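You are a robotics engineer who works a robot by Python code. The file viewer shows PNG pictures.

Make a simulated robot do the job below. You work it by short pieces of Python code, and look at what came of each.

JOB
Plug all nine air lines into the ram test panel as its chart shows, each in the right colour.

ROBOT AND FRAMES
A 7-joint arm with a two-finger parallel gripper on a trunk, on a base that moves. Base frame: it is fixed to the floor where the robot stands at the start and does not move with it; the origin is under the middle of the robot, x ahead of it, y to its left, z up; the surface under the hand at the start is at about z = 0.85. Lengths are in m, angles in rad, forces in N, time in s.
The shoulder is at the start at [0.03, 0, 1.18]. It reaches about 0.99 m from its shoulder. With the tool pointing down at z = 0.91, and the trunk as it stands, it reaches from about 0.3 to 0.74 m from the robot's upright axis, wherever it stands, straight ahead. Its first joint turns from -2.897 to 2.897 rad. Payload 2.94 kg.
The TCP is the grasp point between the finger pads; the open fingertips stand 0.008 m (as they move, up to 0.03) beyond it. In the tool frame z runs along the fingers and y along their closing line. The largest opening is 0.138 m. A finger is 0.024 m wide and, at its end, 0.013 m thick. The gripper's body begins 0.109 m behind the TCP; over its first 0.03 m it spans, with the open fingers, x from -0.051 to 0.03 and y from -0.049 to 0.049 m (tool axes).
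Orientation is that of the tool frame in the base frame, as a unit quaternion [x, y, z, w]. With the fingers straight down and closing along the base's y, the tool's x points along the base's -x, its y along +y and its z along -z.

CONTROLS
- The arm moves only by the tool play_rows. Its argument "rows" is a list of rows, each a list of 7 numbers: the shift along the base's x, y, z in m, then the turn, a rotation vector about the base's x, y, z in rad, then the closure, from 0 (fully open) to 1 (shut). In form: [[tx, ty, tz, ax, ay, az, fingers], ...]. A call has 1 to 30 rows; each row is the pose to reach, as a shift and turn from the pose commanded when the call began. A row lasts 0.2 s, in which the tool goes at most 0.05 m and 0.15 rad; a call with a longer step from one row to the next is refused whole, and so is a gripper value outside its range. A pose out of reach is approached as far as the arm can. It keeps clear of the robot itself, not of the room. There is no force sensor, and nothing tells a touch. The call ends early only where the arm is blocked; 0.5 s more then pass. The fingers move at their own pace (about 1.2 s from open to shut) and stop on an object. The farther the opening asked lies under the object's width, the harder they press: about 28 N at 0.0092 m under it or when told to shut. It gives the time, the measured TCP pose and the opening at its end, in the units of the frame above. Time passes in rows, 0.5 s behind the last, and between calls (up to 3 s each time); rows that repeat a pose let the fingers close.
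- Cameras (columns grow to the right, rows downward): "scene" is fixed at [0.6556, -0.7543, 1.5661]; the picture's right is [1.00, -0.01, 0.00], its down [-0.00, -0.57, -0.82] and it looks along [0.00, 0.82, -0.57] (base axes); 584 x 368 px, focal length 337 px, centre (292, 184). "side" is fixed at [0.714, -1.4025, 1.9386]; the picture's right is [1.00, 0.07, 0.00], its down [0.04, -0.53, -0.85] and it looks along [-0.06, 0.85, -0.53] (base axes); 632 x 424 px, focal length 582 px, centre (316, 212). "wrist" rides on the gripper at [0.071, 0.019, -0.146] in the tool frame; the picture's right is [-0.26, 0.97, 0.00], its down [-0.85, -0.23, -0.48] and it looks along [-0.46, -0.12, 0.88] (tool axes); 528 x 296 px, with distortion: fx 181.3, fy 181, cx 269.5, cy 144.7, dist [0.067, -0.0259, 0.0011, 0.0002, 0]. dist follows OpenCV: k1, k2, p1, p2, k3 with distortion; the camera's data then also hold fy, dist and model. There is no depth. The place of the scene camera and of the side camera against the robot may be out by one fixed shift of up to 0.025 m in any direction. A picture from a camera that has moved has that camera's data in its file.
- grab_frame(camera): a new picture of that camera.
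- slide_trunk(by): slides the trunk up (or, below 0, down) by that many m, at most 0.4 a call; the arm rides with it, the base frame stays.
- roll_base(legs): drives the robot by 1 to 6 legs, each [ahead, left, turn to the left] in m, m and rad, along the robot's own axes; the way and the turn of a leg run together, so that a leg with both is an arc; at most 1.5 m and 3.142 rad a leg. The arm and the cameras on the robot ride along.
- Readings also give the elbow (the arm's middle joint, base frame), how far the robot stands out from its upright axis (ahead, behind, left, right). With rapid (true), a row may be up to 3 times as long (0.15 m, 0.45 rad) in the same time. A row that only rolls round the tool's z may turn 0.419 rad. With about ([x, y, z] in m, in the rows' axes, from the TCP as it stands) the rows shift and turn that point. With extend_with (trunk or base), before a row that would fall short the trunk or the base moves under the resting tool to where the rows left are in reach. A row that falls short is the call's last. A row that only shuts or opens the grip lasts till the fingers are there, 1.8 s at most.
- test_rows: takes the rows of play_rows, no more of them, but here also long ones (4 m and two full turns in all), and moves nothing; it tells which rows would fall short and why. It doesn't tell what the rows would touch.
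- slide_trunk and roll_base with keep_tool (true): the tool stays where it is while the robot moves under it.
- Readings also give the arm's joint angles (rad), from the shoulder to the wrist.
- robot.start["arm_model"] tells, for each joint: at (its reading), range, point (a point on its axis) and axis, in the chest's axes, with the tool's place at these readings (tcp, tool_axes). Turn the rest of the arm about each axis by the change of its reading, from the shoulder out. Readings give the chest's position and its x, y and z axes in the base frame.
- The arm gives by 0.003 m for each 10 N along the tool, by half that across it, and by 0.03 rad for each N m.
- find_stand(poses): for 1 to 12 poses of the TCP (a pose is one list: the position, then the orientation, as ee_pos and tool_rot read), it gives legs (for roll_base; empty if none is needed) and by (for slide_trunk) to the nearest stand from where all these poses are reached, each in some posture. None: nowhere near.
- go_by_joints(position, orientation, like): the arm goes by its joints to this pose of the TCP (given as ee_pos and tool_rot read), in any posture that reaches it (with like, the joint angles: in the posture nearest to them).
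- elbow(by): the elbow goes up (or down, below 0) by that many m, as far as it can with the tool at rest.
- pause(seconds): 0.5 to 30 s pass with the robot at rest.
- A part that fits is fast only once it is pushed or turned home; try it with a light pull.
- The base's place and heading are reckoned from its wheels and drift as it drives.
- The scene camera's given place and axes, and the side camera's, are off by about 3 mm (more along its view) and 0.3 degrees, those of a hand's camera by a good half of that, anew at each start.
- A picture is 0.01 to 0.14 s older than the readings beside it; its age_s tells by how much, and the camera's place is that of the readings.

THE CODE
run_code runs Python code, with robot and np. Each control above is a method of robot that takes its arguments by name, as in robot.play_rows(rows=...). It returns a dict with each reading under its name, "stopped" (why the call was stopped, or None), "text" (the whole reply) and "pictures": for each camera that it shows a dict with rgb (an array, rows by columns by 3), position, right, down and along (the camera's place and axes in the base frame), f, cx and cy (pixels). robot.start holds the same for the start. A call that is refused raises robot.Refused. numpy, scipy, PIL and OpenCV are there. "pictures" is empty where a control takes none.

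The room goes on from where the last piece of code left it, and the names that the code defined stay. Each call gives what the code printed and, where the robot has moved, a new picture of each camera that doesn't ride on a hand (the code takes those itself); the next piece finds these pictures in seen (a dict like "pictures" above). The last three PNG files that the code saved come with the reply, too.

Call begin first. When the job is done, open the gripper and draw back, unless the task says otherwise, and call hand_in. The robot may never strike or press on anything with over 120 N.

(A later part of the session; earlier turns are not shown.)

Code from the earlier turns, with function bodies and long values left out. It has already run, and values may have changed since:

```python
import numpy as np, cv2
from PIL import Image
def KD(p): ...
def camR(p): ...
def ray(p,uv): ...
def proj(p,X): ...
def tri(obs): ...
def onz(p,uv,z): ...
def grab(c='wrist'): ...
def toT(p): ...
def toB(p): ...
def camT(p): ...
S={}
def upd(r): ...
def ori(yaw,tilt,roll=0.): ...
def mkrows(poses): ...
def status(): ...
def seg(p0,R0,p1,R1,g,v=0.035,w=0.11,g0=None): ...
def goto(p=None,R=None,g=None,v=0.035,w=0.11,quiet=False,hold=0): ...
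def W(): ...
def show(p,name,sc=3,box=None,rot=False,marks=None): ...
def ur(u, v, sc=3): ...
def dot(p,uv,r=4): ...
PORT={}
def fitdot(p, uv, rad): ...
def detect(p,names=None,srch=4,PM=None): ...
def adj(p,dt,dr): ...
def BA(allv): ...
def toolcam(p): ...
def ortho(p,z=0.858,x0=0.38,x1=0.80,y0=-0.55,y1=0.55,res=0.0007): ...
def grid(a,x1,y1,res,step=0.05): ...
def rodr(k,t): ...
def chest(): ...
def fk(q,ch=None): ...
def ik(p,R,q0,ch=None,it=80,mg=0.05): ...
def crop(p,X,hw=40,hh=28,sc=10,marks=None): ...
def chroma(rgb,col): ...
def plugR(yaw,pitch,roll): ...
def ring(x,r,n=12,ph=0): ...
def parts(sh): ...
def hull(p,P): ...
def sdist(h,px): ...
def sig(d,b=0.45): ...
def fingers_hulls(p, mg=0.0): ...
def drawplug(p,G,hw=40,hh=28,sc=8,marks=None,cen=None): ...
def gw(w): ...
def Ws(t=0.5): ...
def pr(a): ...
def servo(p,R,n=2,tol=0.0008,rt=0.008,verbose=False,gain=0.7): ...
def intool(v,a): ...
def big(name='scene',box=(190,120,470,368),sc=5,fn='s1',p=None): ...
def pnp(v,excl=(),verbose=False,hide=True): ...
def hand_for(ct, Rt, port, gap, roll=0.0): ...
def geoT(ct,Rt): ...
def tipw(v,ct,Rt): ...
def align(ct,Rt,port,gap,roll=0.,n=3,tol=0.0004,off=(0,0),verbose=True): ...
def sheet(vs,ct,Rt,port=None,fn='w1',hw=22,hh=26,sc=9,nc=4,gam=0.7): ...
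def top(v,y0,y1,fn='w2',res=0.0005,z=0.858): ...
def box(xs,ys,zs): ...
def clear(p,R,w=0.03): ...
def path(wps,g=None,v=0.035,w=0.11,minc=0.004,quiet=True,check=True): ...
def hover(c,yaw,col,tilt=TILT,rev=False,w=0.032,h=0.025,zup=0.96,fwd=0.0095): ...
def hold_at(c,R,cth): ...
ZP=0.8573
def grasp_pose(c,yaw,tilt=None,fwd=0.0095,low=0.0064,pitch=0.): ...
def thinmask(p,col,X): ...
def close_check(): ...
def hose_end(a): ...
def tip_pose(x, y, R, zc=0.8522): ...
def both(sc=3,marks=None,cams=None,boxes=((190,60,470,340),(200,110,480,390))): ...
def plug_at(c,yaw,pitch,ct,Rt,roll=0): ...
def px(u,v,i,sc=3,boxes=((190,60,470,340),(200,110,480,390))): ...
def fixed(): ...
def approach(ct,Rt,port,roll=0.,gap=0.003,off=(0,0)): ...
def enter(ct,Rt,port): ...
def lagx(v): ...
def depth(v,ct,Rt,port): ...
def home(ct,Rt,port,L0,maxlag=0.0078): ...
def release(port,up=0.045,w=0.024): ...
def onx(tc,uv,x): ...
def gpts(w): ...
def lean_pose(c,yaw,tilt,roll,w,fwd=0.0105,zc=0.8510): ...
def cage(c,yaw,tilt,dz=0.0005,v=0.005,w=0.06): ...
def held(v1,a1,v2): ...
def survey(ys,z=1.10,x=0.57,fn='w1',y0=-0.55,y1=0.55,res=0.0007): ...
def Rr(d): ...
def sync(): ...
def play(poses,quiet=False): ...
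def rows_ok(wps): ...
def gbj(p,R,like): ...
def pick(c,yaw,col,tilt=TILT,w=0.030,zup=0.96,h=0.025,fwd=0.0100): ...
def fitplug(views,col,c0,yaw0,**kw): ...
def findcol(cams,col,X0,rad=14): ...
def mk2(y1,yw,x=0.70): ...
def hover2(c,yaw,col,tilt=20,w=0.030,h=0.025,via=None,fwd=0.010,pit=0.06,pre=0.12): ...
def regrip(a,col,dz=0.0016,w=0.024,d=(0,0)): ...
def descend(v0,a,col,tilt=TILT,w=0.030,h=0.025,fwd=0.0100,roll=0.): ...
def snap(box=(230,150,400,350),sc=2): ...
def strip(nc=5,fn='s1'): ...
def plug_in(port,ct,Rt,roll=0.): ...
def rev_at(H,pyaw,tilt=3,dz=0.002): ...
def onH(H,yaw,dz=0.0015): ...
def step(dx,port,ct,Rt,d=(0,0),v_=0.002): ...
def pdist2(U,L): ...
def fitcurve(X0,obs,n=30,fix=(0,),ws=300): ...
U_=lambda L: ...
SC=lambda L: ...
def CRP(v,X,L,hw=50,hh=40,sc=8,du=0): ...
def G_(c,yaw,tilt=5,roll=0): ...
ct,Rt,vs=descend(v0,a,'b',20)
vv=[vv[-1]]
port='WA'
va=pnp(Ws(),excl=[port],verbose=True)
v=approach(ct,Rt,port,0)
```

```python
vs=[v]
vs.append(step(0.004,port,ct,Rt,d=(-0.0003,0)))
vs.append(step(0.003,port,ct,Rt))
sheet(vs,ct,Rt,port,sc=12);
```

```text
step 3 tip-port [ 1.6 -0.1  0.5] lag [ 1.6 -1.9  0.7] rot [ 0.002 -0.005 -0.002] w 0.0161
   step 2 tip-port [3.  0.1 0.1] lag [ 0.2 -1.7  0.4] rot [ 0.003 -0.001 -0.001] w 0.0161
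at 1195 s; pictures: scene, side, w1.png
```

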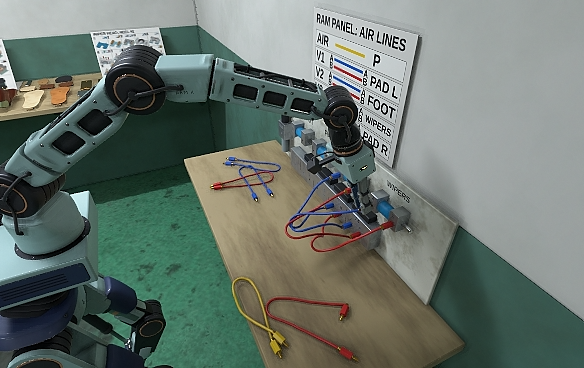

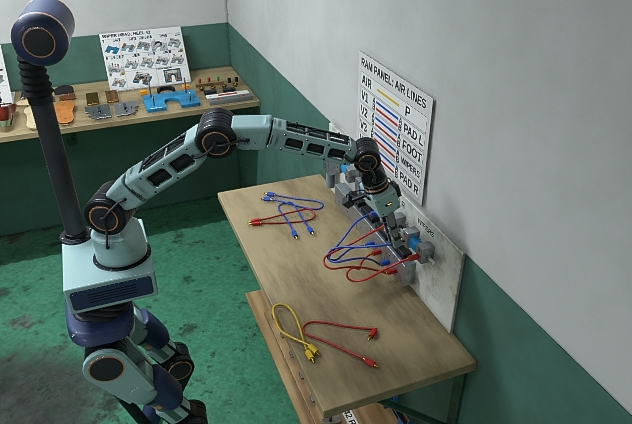

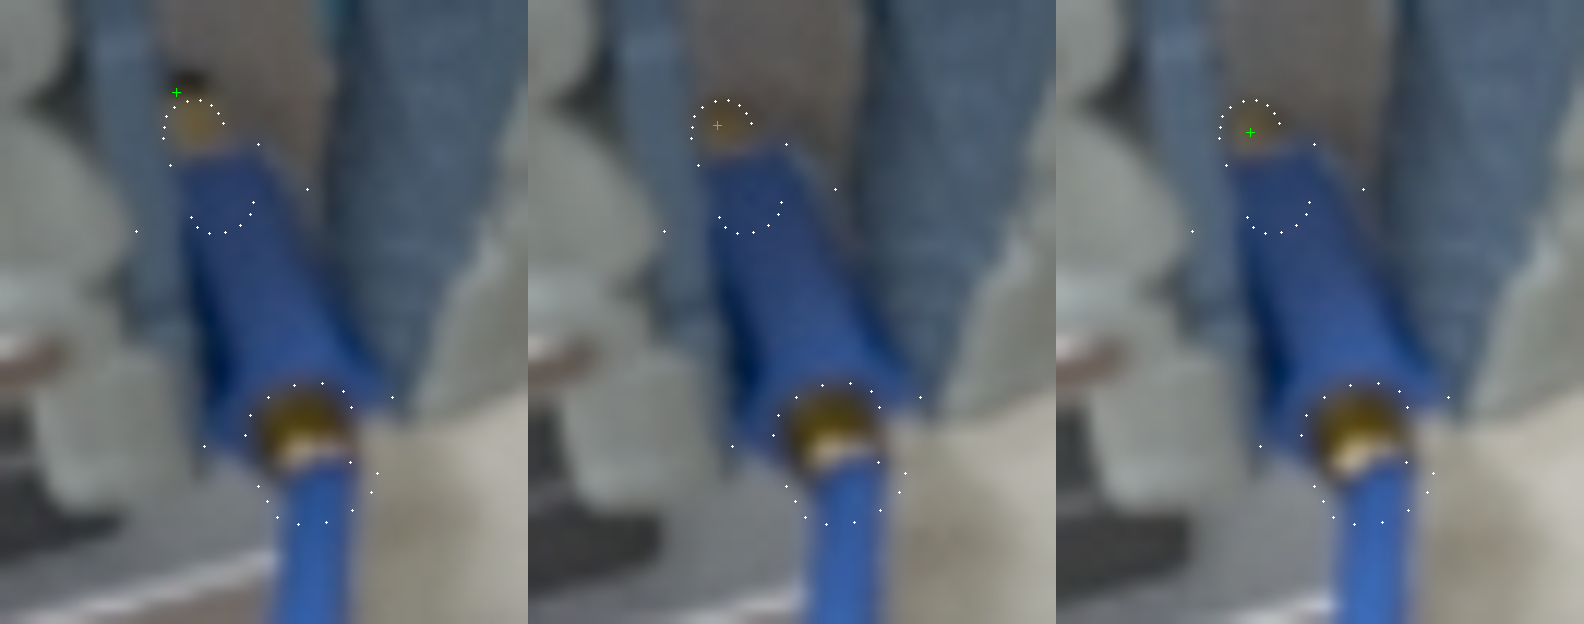

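```python
vs.append(step(0.002,port,ct,Rt)); print(status())
sheet(vs[1:],ct,Rt,port,sc=12);
```

```text
step 1 tip-port [ 5.  -0.8  0.6] lag [ 0.1 -2.6  0.9] rot [ 0.003 -0.001  0.001] w 0.0161
t=1195.7 p=[ 0.718  -0.2318  1.0503] err_mm=[ 1.2 -2.8  0.8] roterr=[ 0.002 -0.    -0.003] w=0.0161 q=[ 0.46  0.85  0.19  1.01 -0.03  0.96 -0.35]
at 1196 s; pictures: scene, side, w1.png
```

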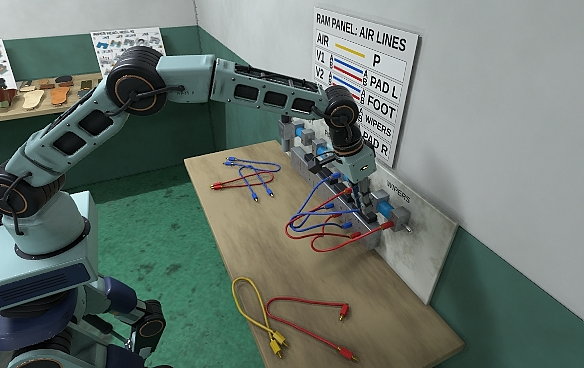

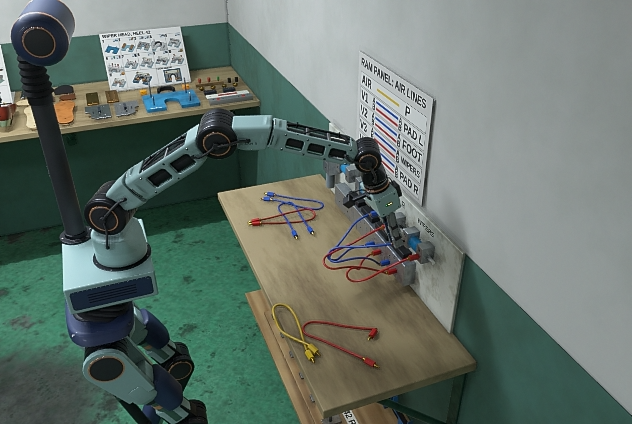

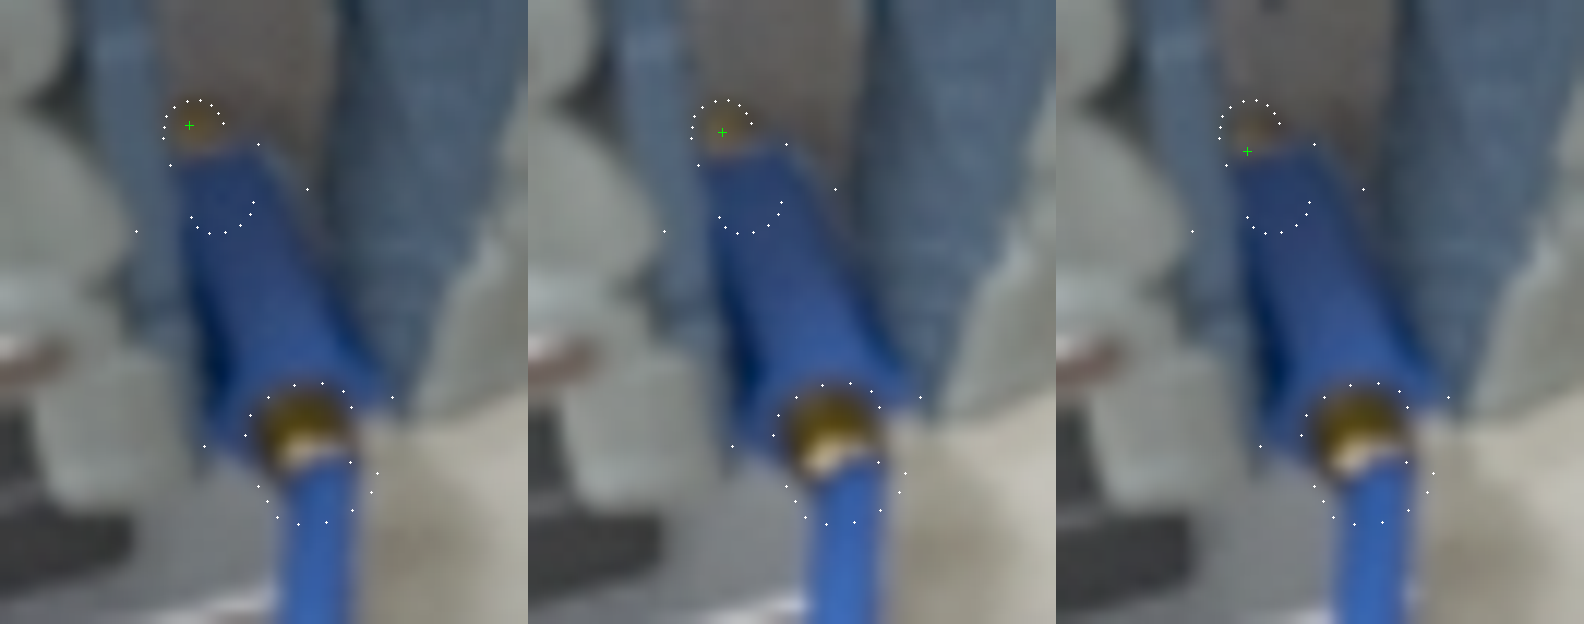

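```python
vs2,d1,d2=home(ct,Rt,port,0.0010); sheet(vs2,ct,Rt,port);
```

```text
step 2 tip-port [ 6.4 -0.3  0.3] lag [-0.9 -2.   0.7] rot [ 0.002  0.    -0.002] w 0.0161
   step 3 tip-port [ 8.   0.3 -0.1] lag [-1.7 -1.4  0.5] rot [ 0.002  0.005 -0.001] w 0.0161
   step 3 tip-port [ 8.7 -0.  -0.6] lag [-3.4 -1.9  0.1] rot [ 0.004  0.008 -0.   ] w 0.0161
   step 0 tip-port [12.1 -0.1 -0.6] lag [-2.6 -1.9 -0. ] rot [ 0.004  0.007 -0.001] w 0.0161
   step 0 tip-port [13.2 -0.5  0.4] lag [-3.9 -2.3  1.2] rot [ 0.003  0.011 -0.002] w 0.0161
   step 0 tip-port [13.4 -0.3 -0.1] lag [-5.9 -2.1  1. ] rot [ 0.004  0.018 -0.   ] w 0.0161
   step 0 tip-port [14.  -0.2 -0.6] lag [-7.8 -2.   0.6] rot [ 0.005  0.022 -0.001] w 0.0161
   step 1 tip-port [13.8 -0.1  0.4] lag [ 2.2 -1.8  0.6] rot [ 0.002 -0.003 -0.001] w 0.0161
depth pushed 14.0, pulled 13.8, pull lag 1.2
at 1206 s; pictures: scene, side, w1.png
```

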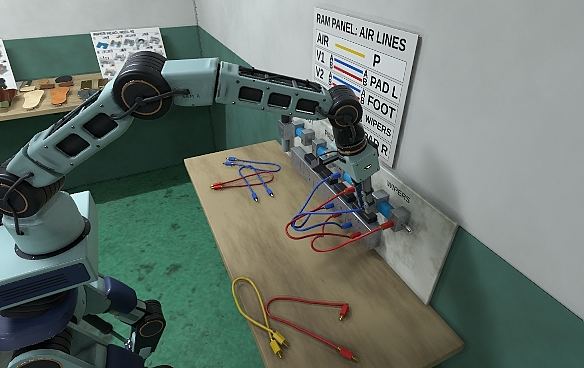

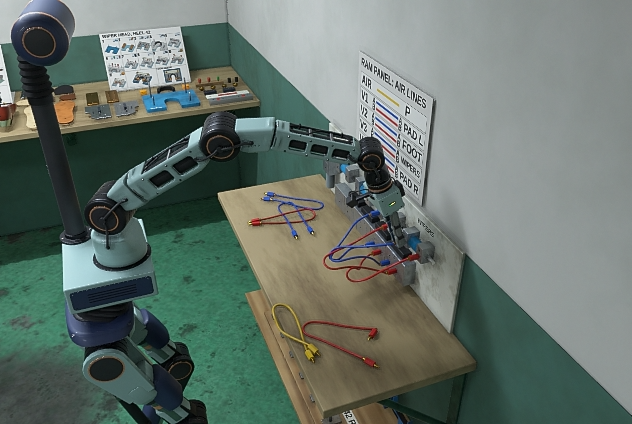

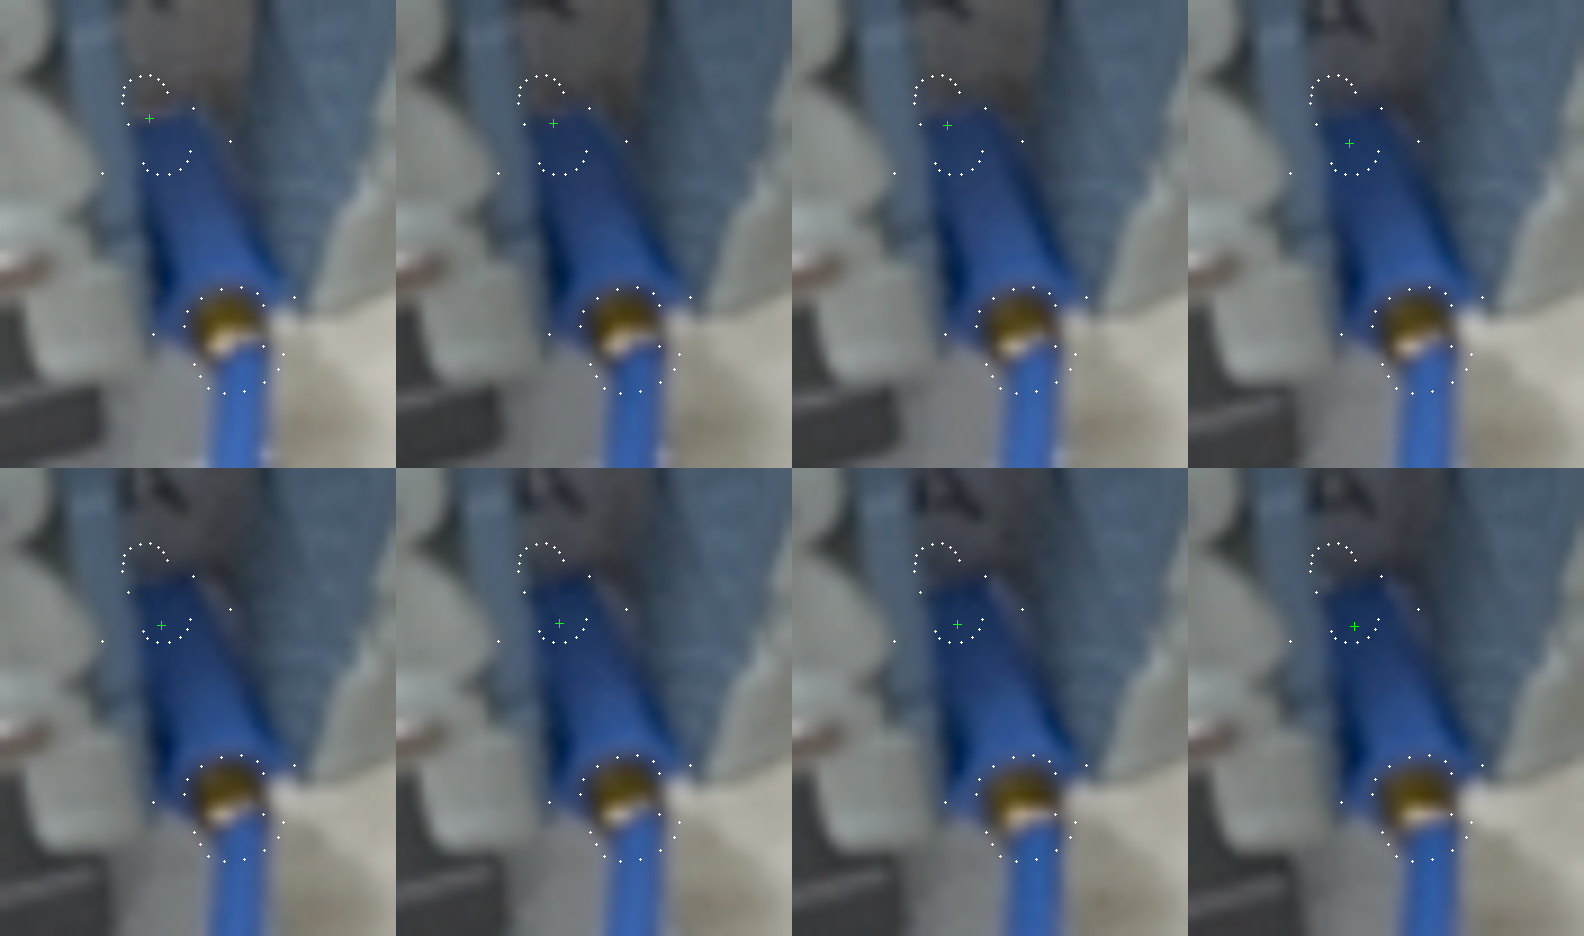

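```python
release('WA')
path([([0.66,-0.22,1.14],ori(0,10))],v=0.03)
tv=survey([-0.35,-0.12,0.12,0.33],z=1.14,x=0.55)
Image.fromarray(both()).save('s2.png'); top(tv[-1],0.05,0.52,res=0.0004);
```

```text
at 1219 s; pictures: scene, side, w1.png, s2.png, w2.png
```

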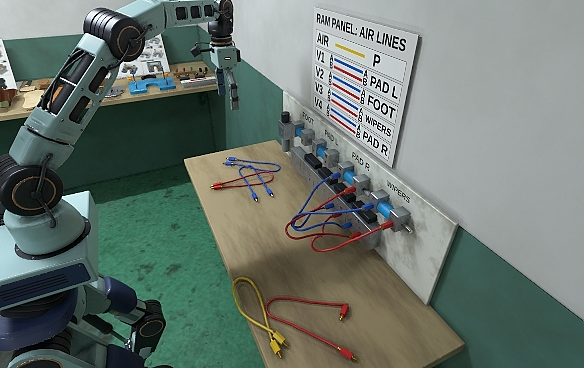

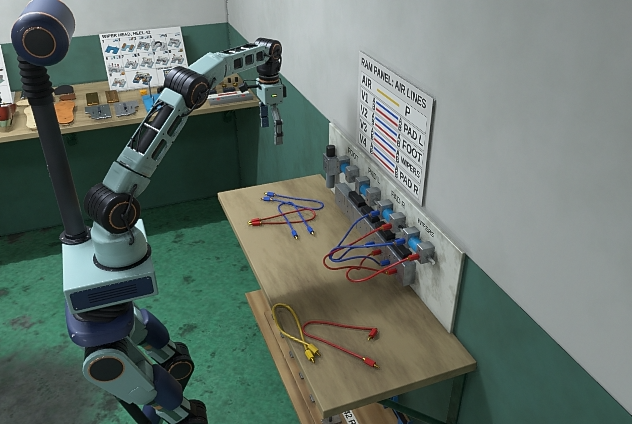

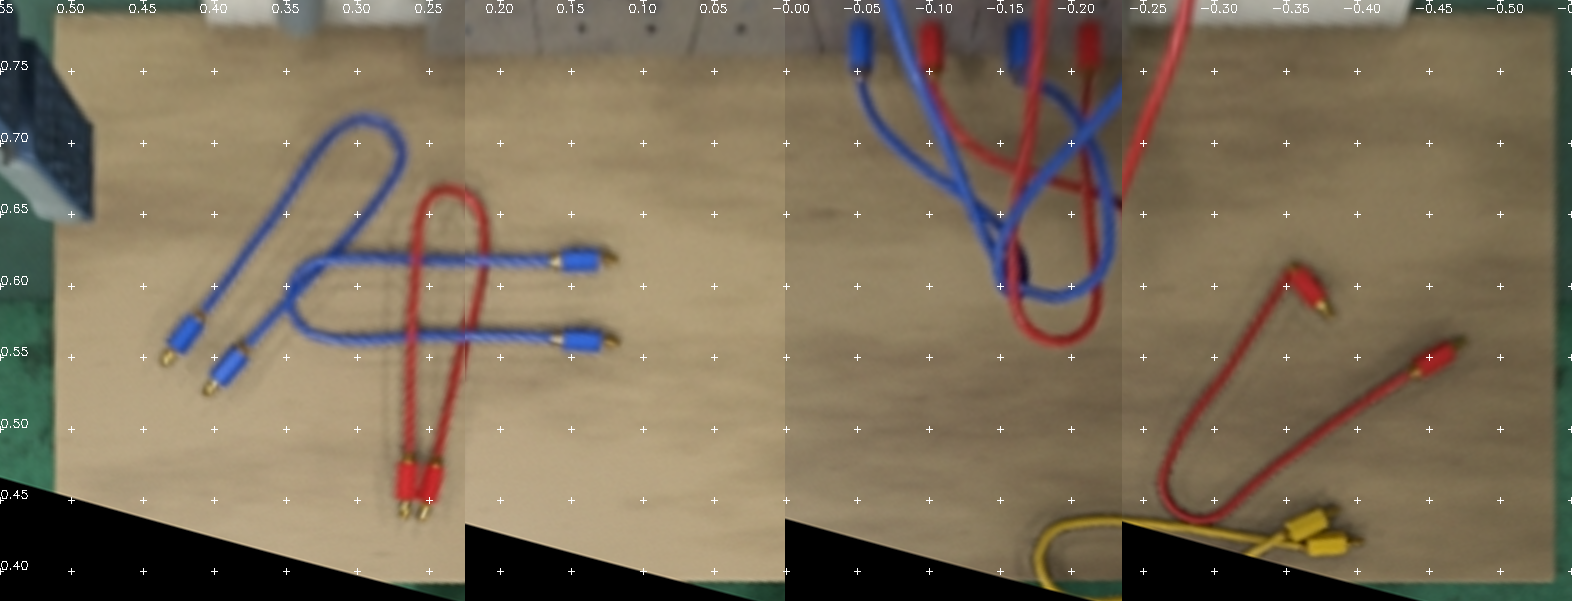

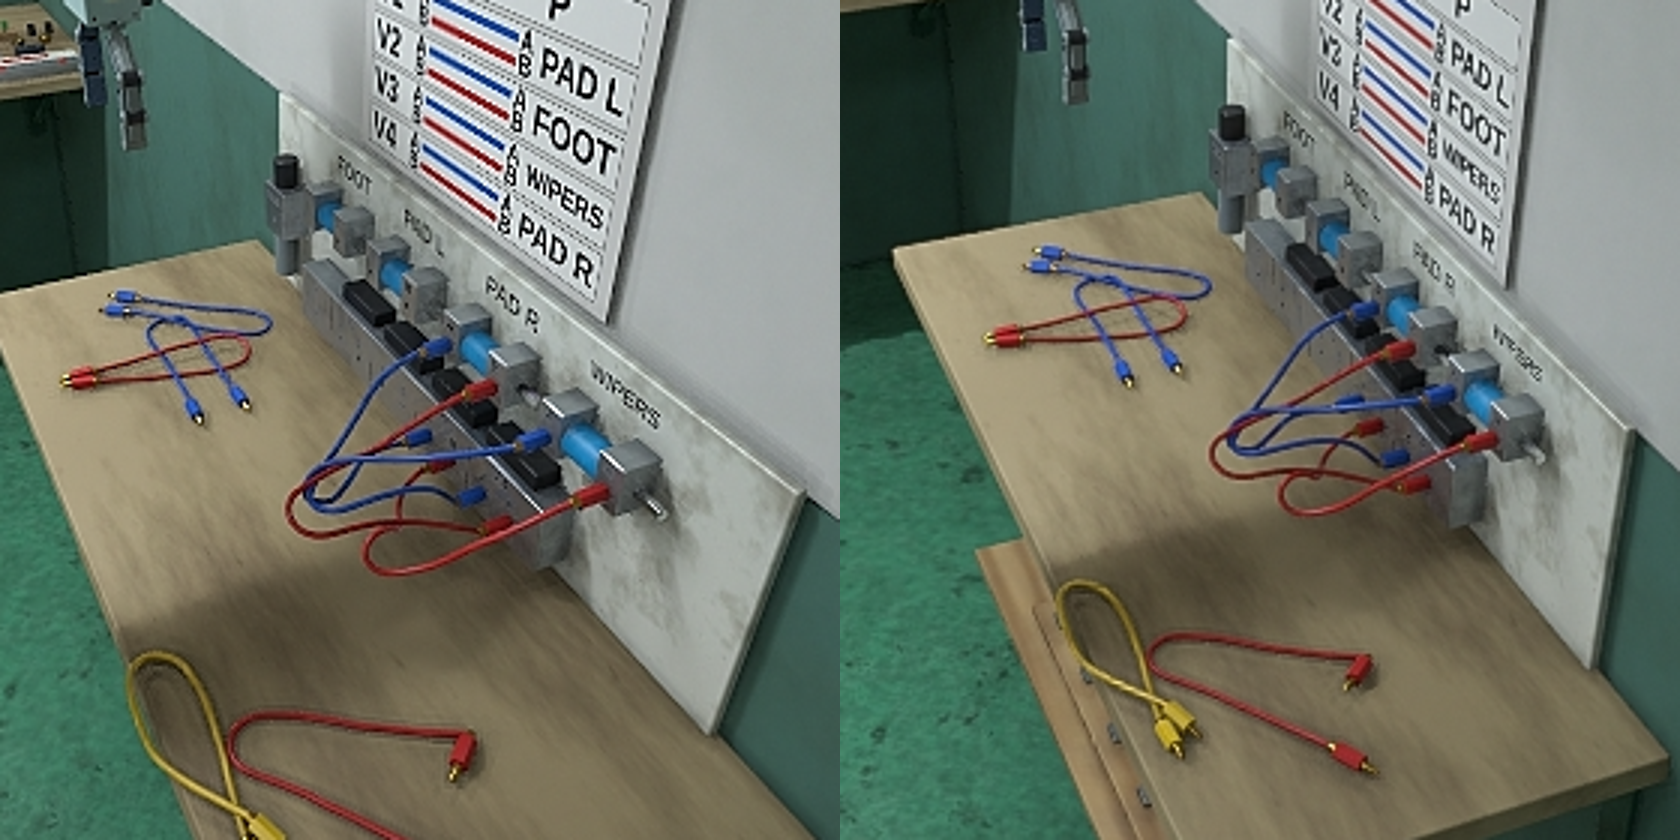

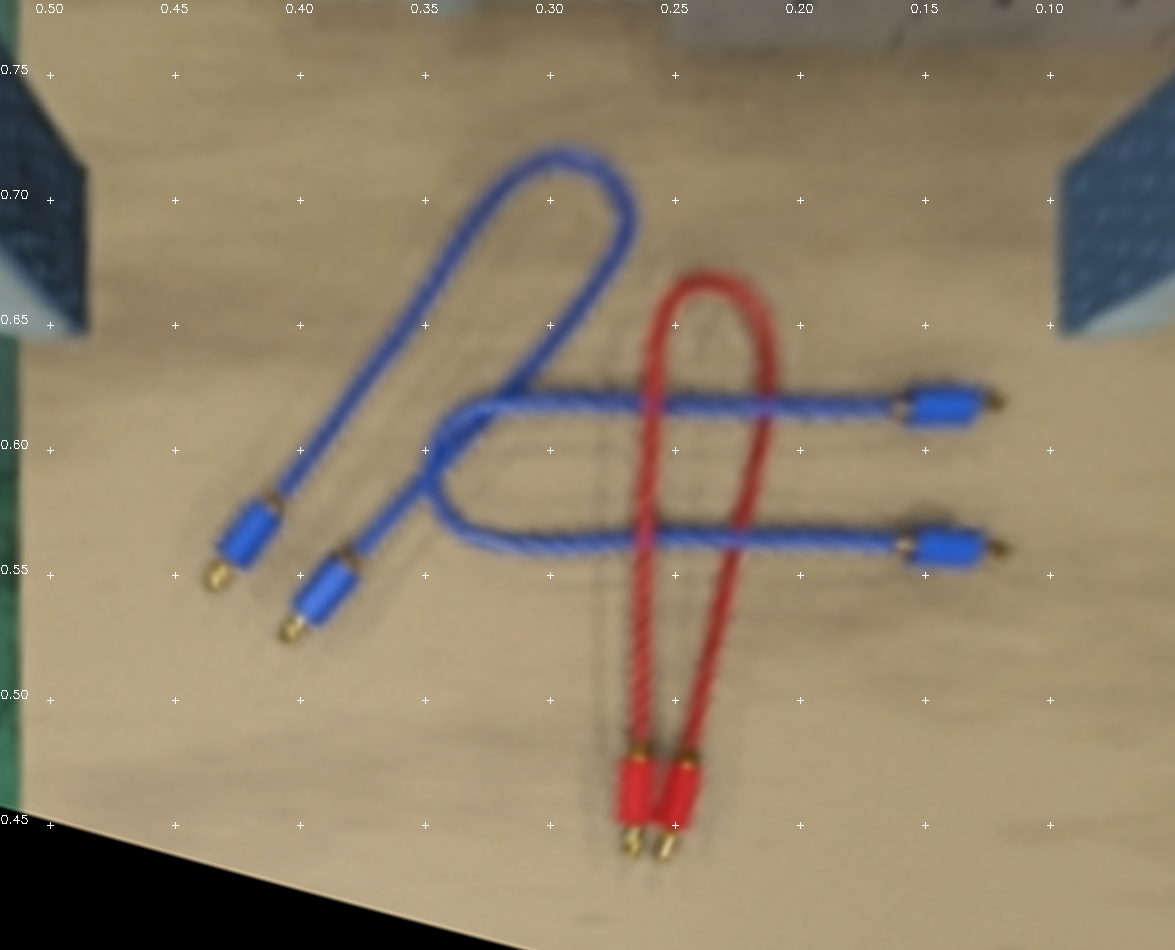

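```python
goto(g=gw(0.03),quiet=True)
v0,a,G=hover2([0.562,0.141,ZP],-90,'b',tilt=20,via=[([0.56,0.22,1.06],ori(-45,10))])
```

```text
clear at grasp (0.0334, 'kn')
c=[0.5623 0.1436 0.8573] ypr=[-91.2  -0.    0.1] 0.134 t=1226.5 p=[0.5626 0.1508 0.9085] err_mm=[ 0.6 -1.7  0.3] roterr=[ 0.003  0.003 -0.002] w=0.0307 q=[-0.53  0.87 -0.16  1.41 -0.22  1.02  2.12]
at 1226 s; pictures: scene, side, w1.png, w2.png
```

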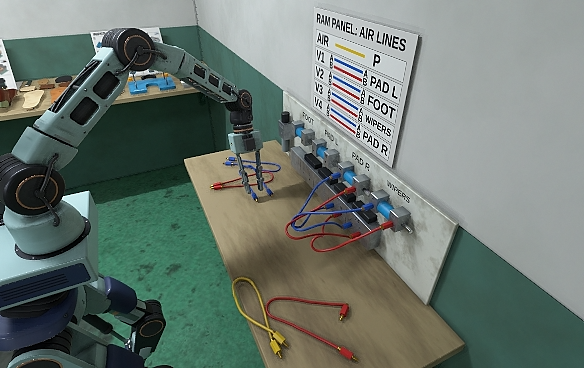

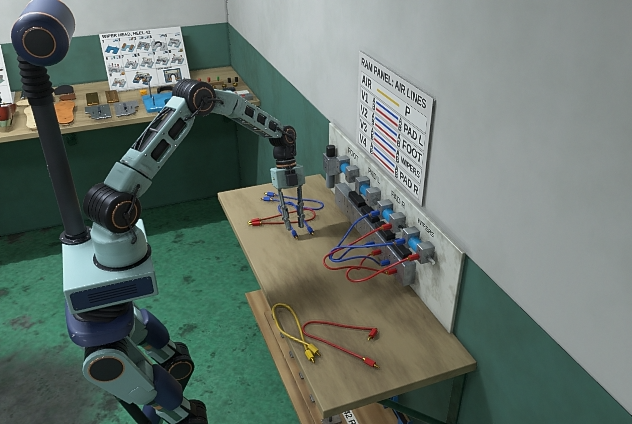

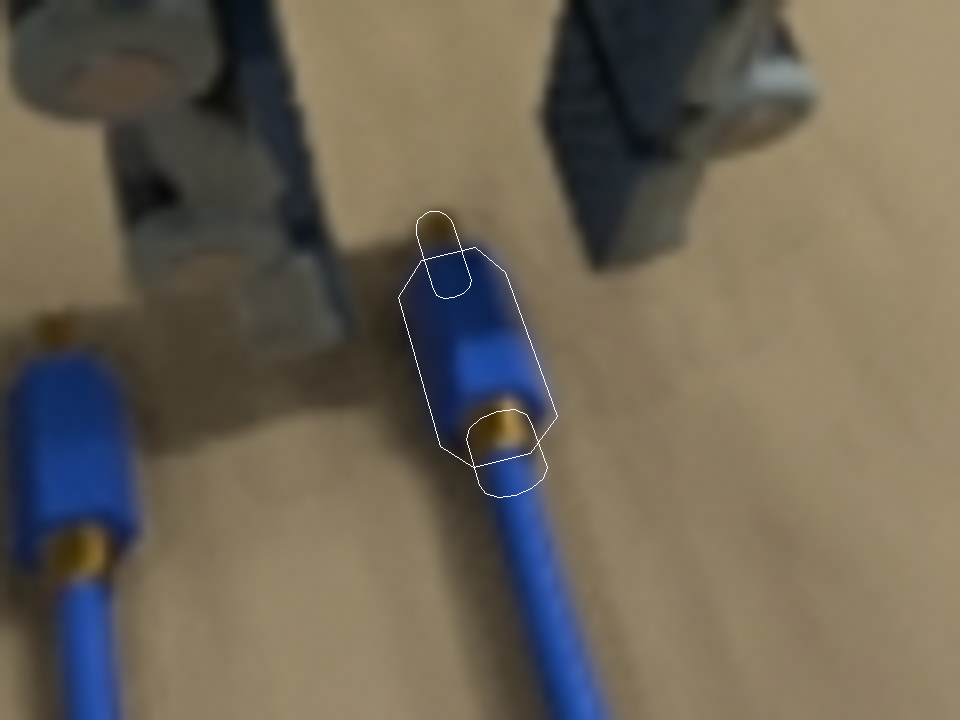

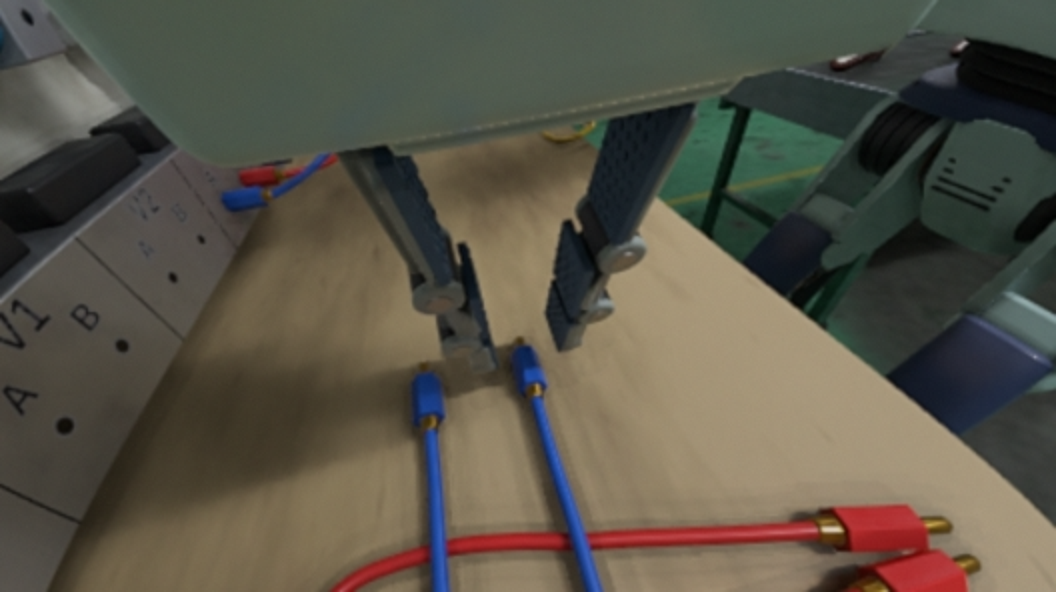

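```python
ct,Rt,vs=descend(v0,a,'b',20); print(ct)
ims=[]; B=(190,140,350,240)
for y in (0.09,0.04,-0.01):
    path([plug_at([0.566,y,ZP+0.003],-88,0,ct,Rt)],v=0.008); vs.append(Ws()); snap(B,3)
strip(3); sheet(vs[1:],ct,Rt,nc=5);
```

```text
low c=[0.5611 0.1428 0.8573] ypr=[-90.9  -0.    0.2] 0.187 corner z 0.8506 [-0.0033 -0.0005  0.0286]
closed t=1232.6 p=[0.5616 0.1557 0.8833] err_mm=[ 0.5 -2.5  1.2] roterr=[0.    0.    0.003] w=0.0161 q=[-0.55  0.93 -0.17  1.39 -0.22  1.    2.16]
[-0.0033  0.0008  0.0286]
at 1240 s; pictures: scene, side, s1.png, w1.png
```

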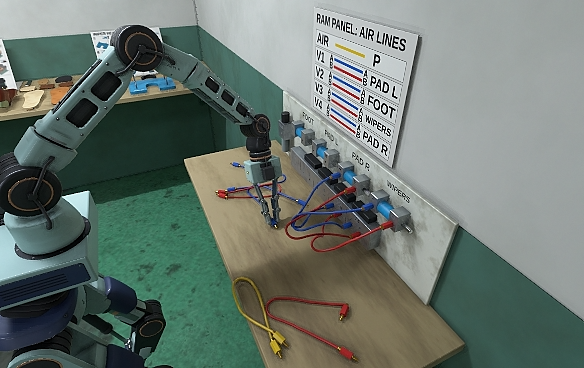

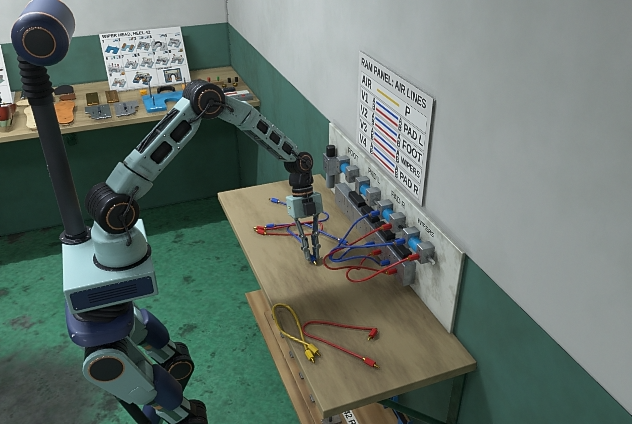

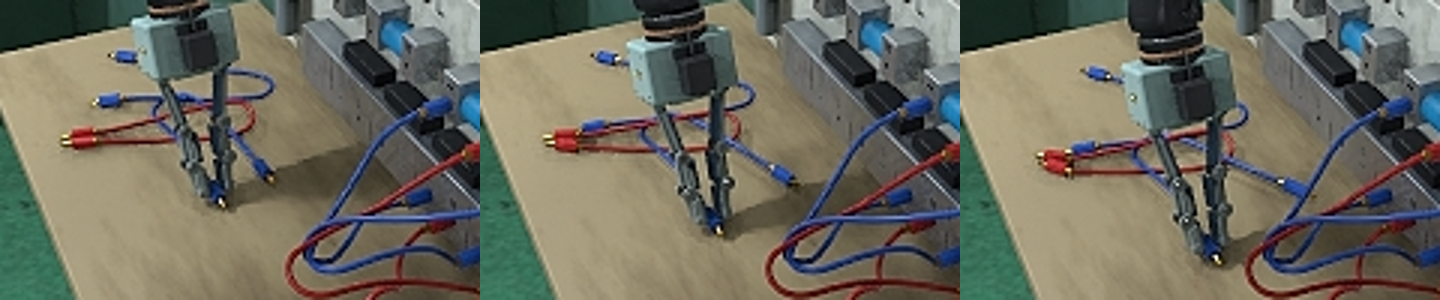

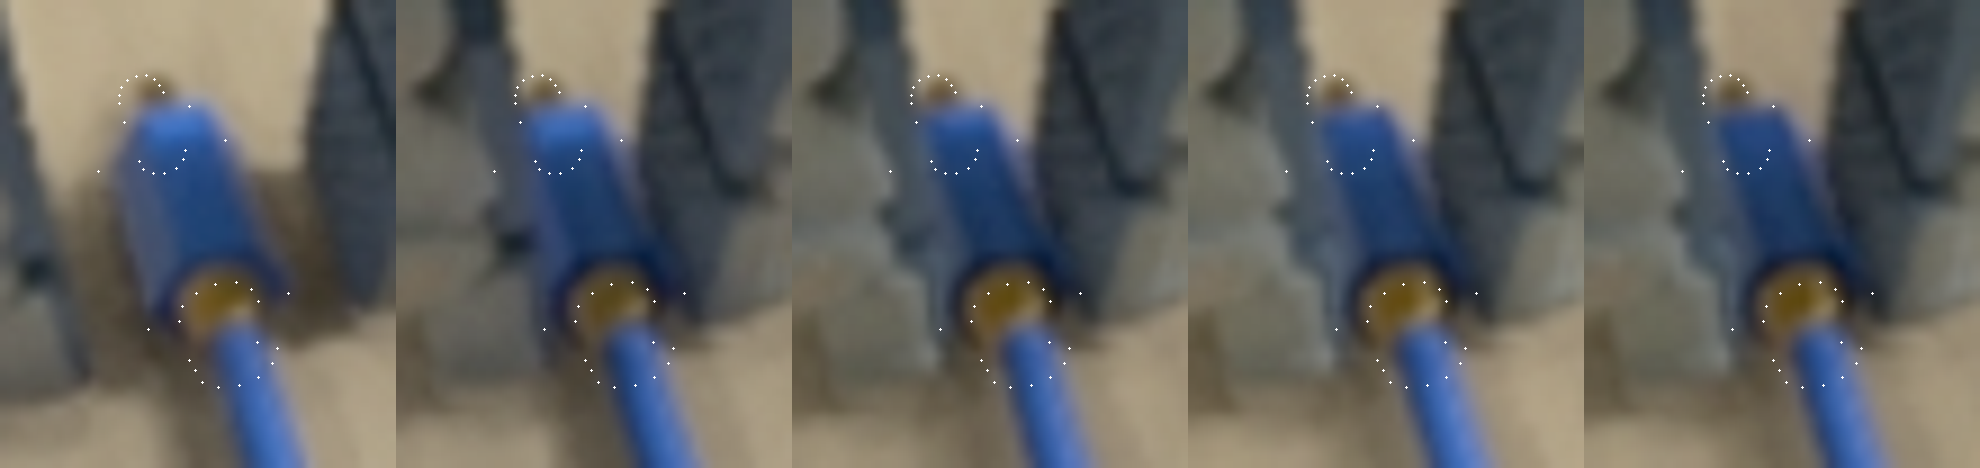

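```python
goto(S['cp']-[0,0,0.002],quiet=True); goto(g=gw(0.03),quiet=True)
path([(S['cp']+[0,0.01,0.07],None),([0.56,0.22,0.97],ori(0,0))],v=0.03)
goto(g=0,quiet=True)
v=pnp(Ws(),hide=False); show(v,'w1',rot=True,sc=3); top(v,-0.05,0.45,res=0.0004); Image.fromarray(both(4,boxes=((190,130,390,260),(230,170,430,300)))).save('s2.png')
```

```text
at 1247 s; pictures: scene, side, w1.png, w2.png, s2.png
```

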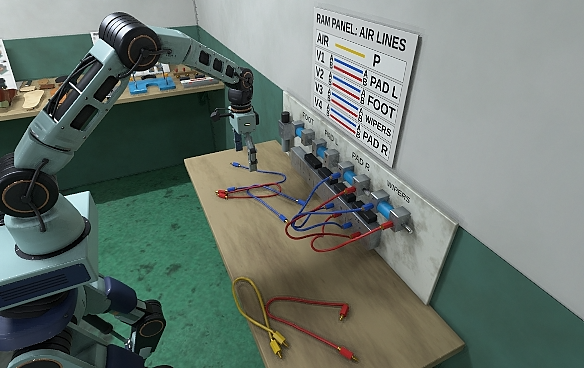

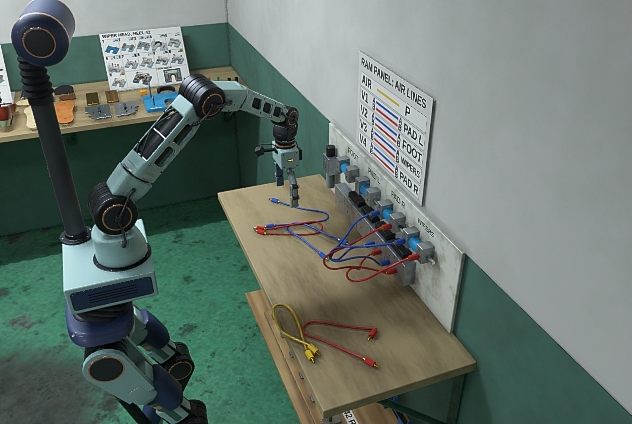

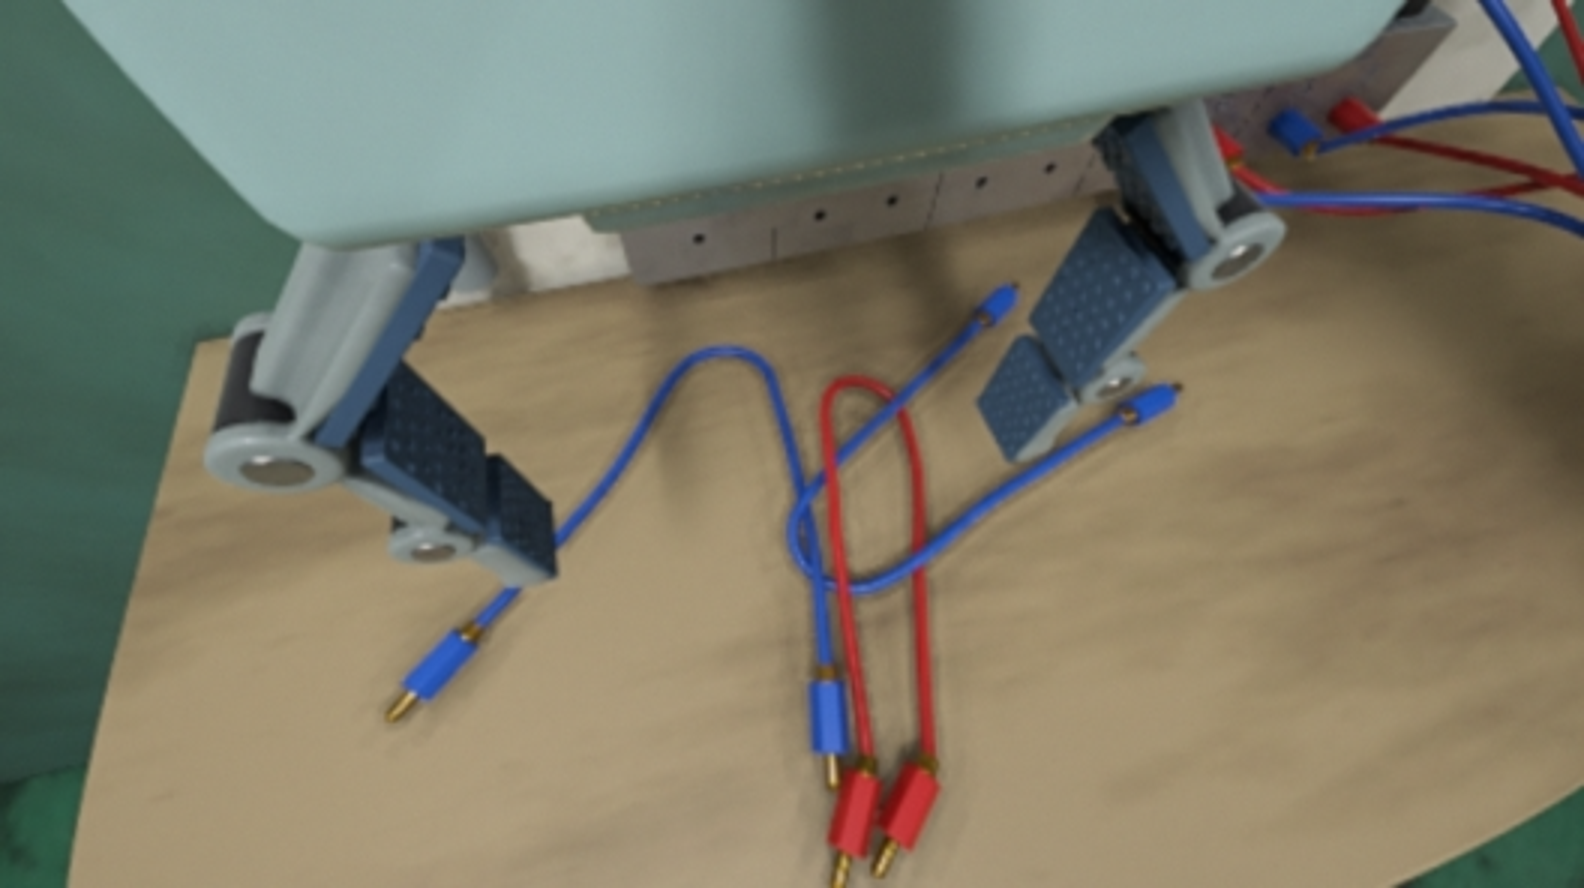

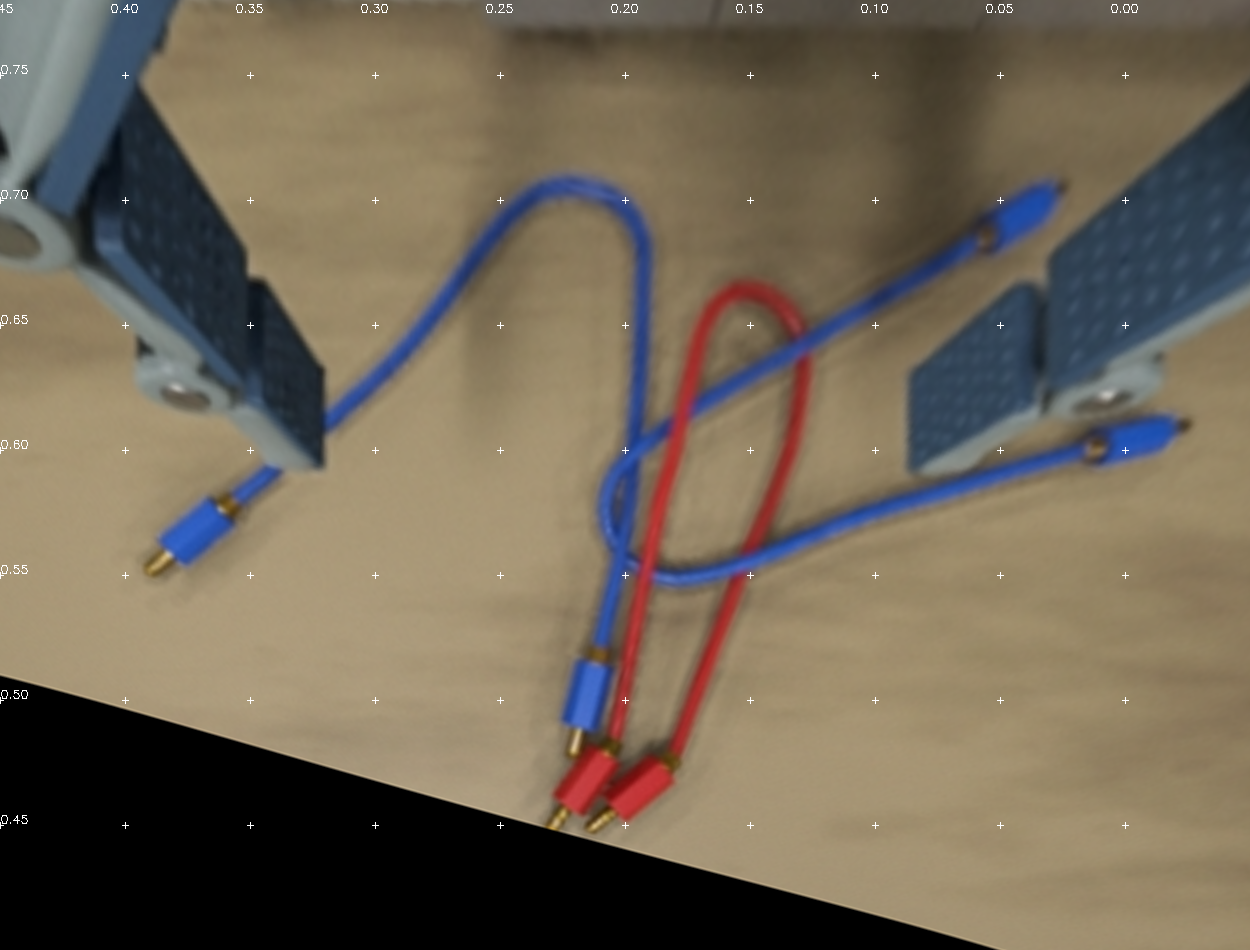

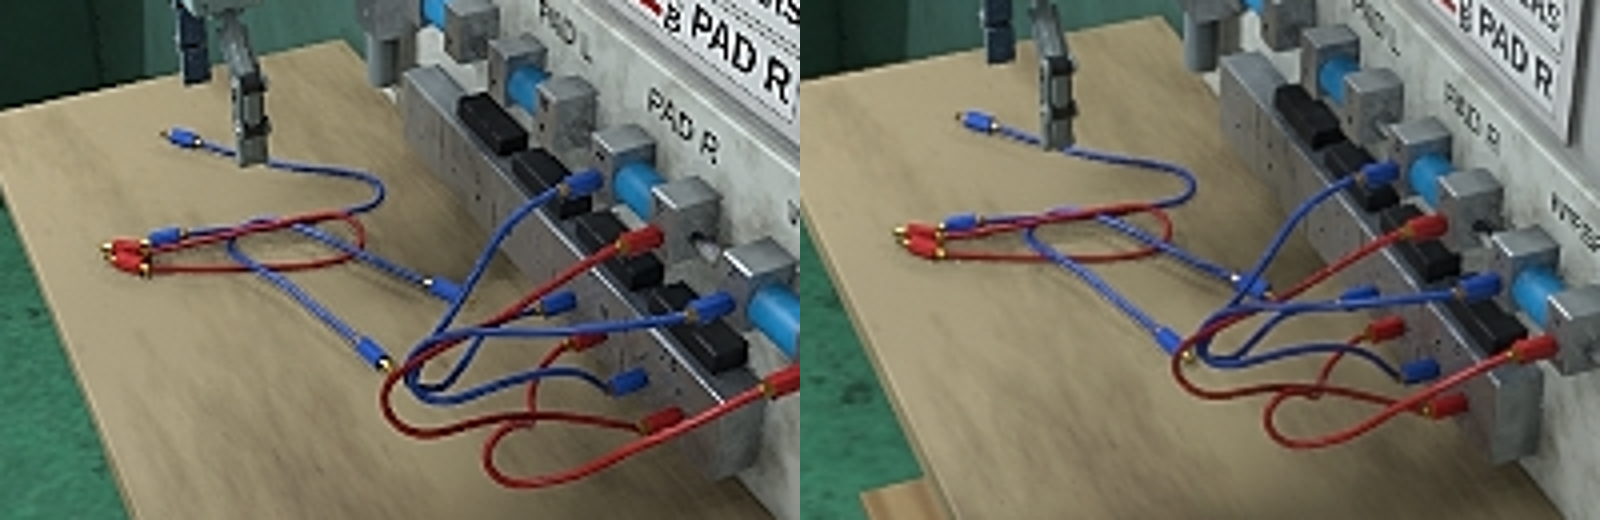

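```python
path([([0.57,0.28,1.02],ori(40,5))]); goto(g=gw(0.03),quiet=True)
v0,a,G=hover2([0.567,0.372,ZP],128,'b',tilt=20,via=[([0.59,0.32,1.02],ori(90,15))])
ct0=np.array([-0.0015,0.0008,0.028]); Rt0=ori(0,20).T
W=[plug_at(c,y,p,ct0,Rt0) for c,y,p in [([0.567,0.372,0.875],128,0),([0.575,0.34,0.98],120,15),([0.575,0.31,1.08],110,25),([0.575,0.29,1.16],100,25),([0.58,0.28,1.24],90,25),([0.59,0.30,1.29],80,25),([0.62,0.35,1.29],0,25)]]
print(rows_ok(W))
```

```text
clear at grasp (0.0334, 'kn')
c=[0.5663 0.3702 0.8573] ypr=[130.8  -0.    0.1] 0.064 t=1256.9 p=[0.576  0.3605 0.9098] err_mm=[ 1.9 -2.4  1.6] roterr=[0.    0.003 0.001] w=0.0297 q=[-0.09  1.28  0.92  0.9  -0.55  1.26 -1.54]
every row is in reach
at 1257 s; pictures: scene, side, w1.png, w2.png
```

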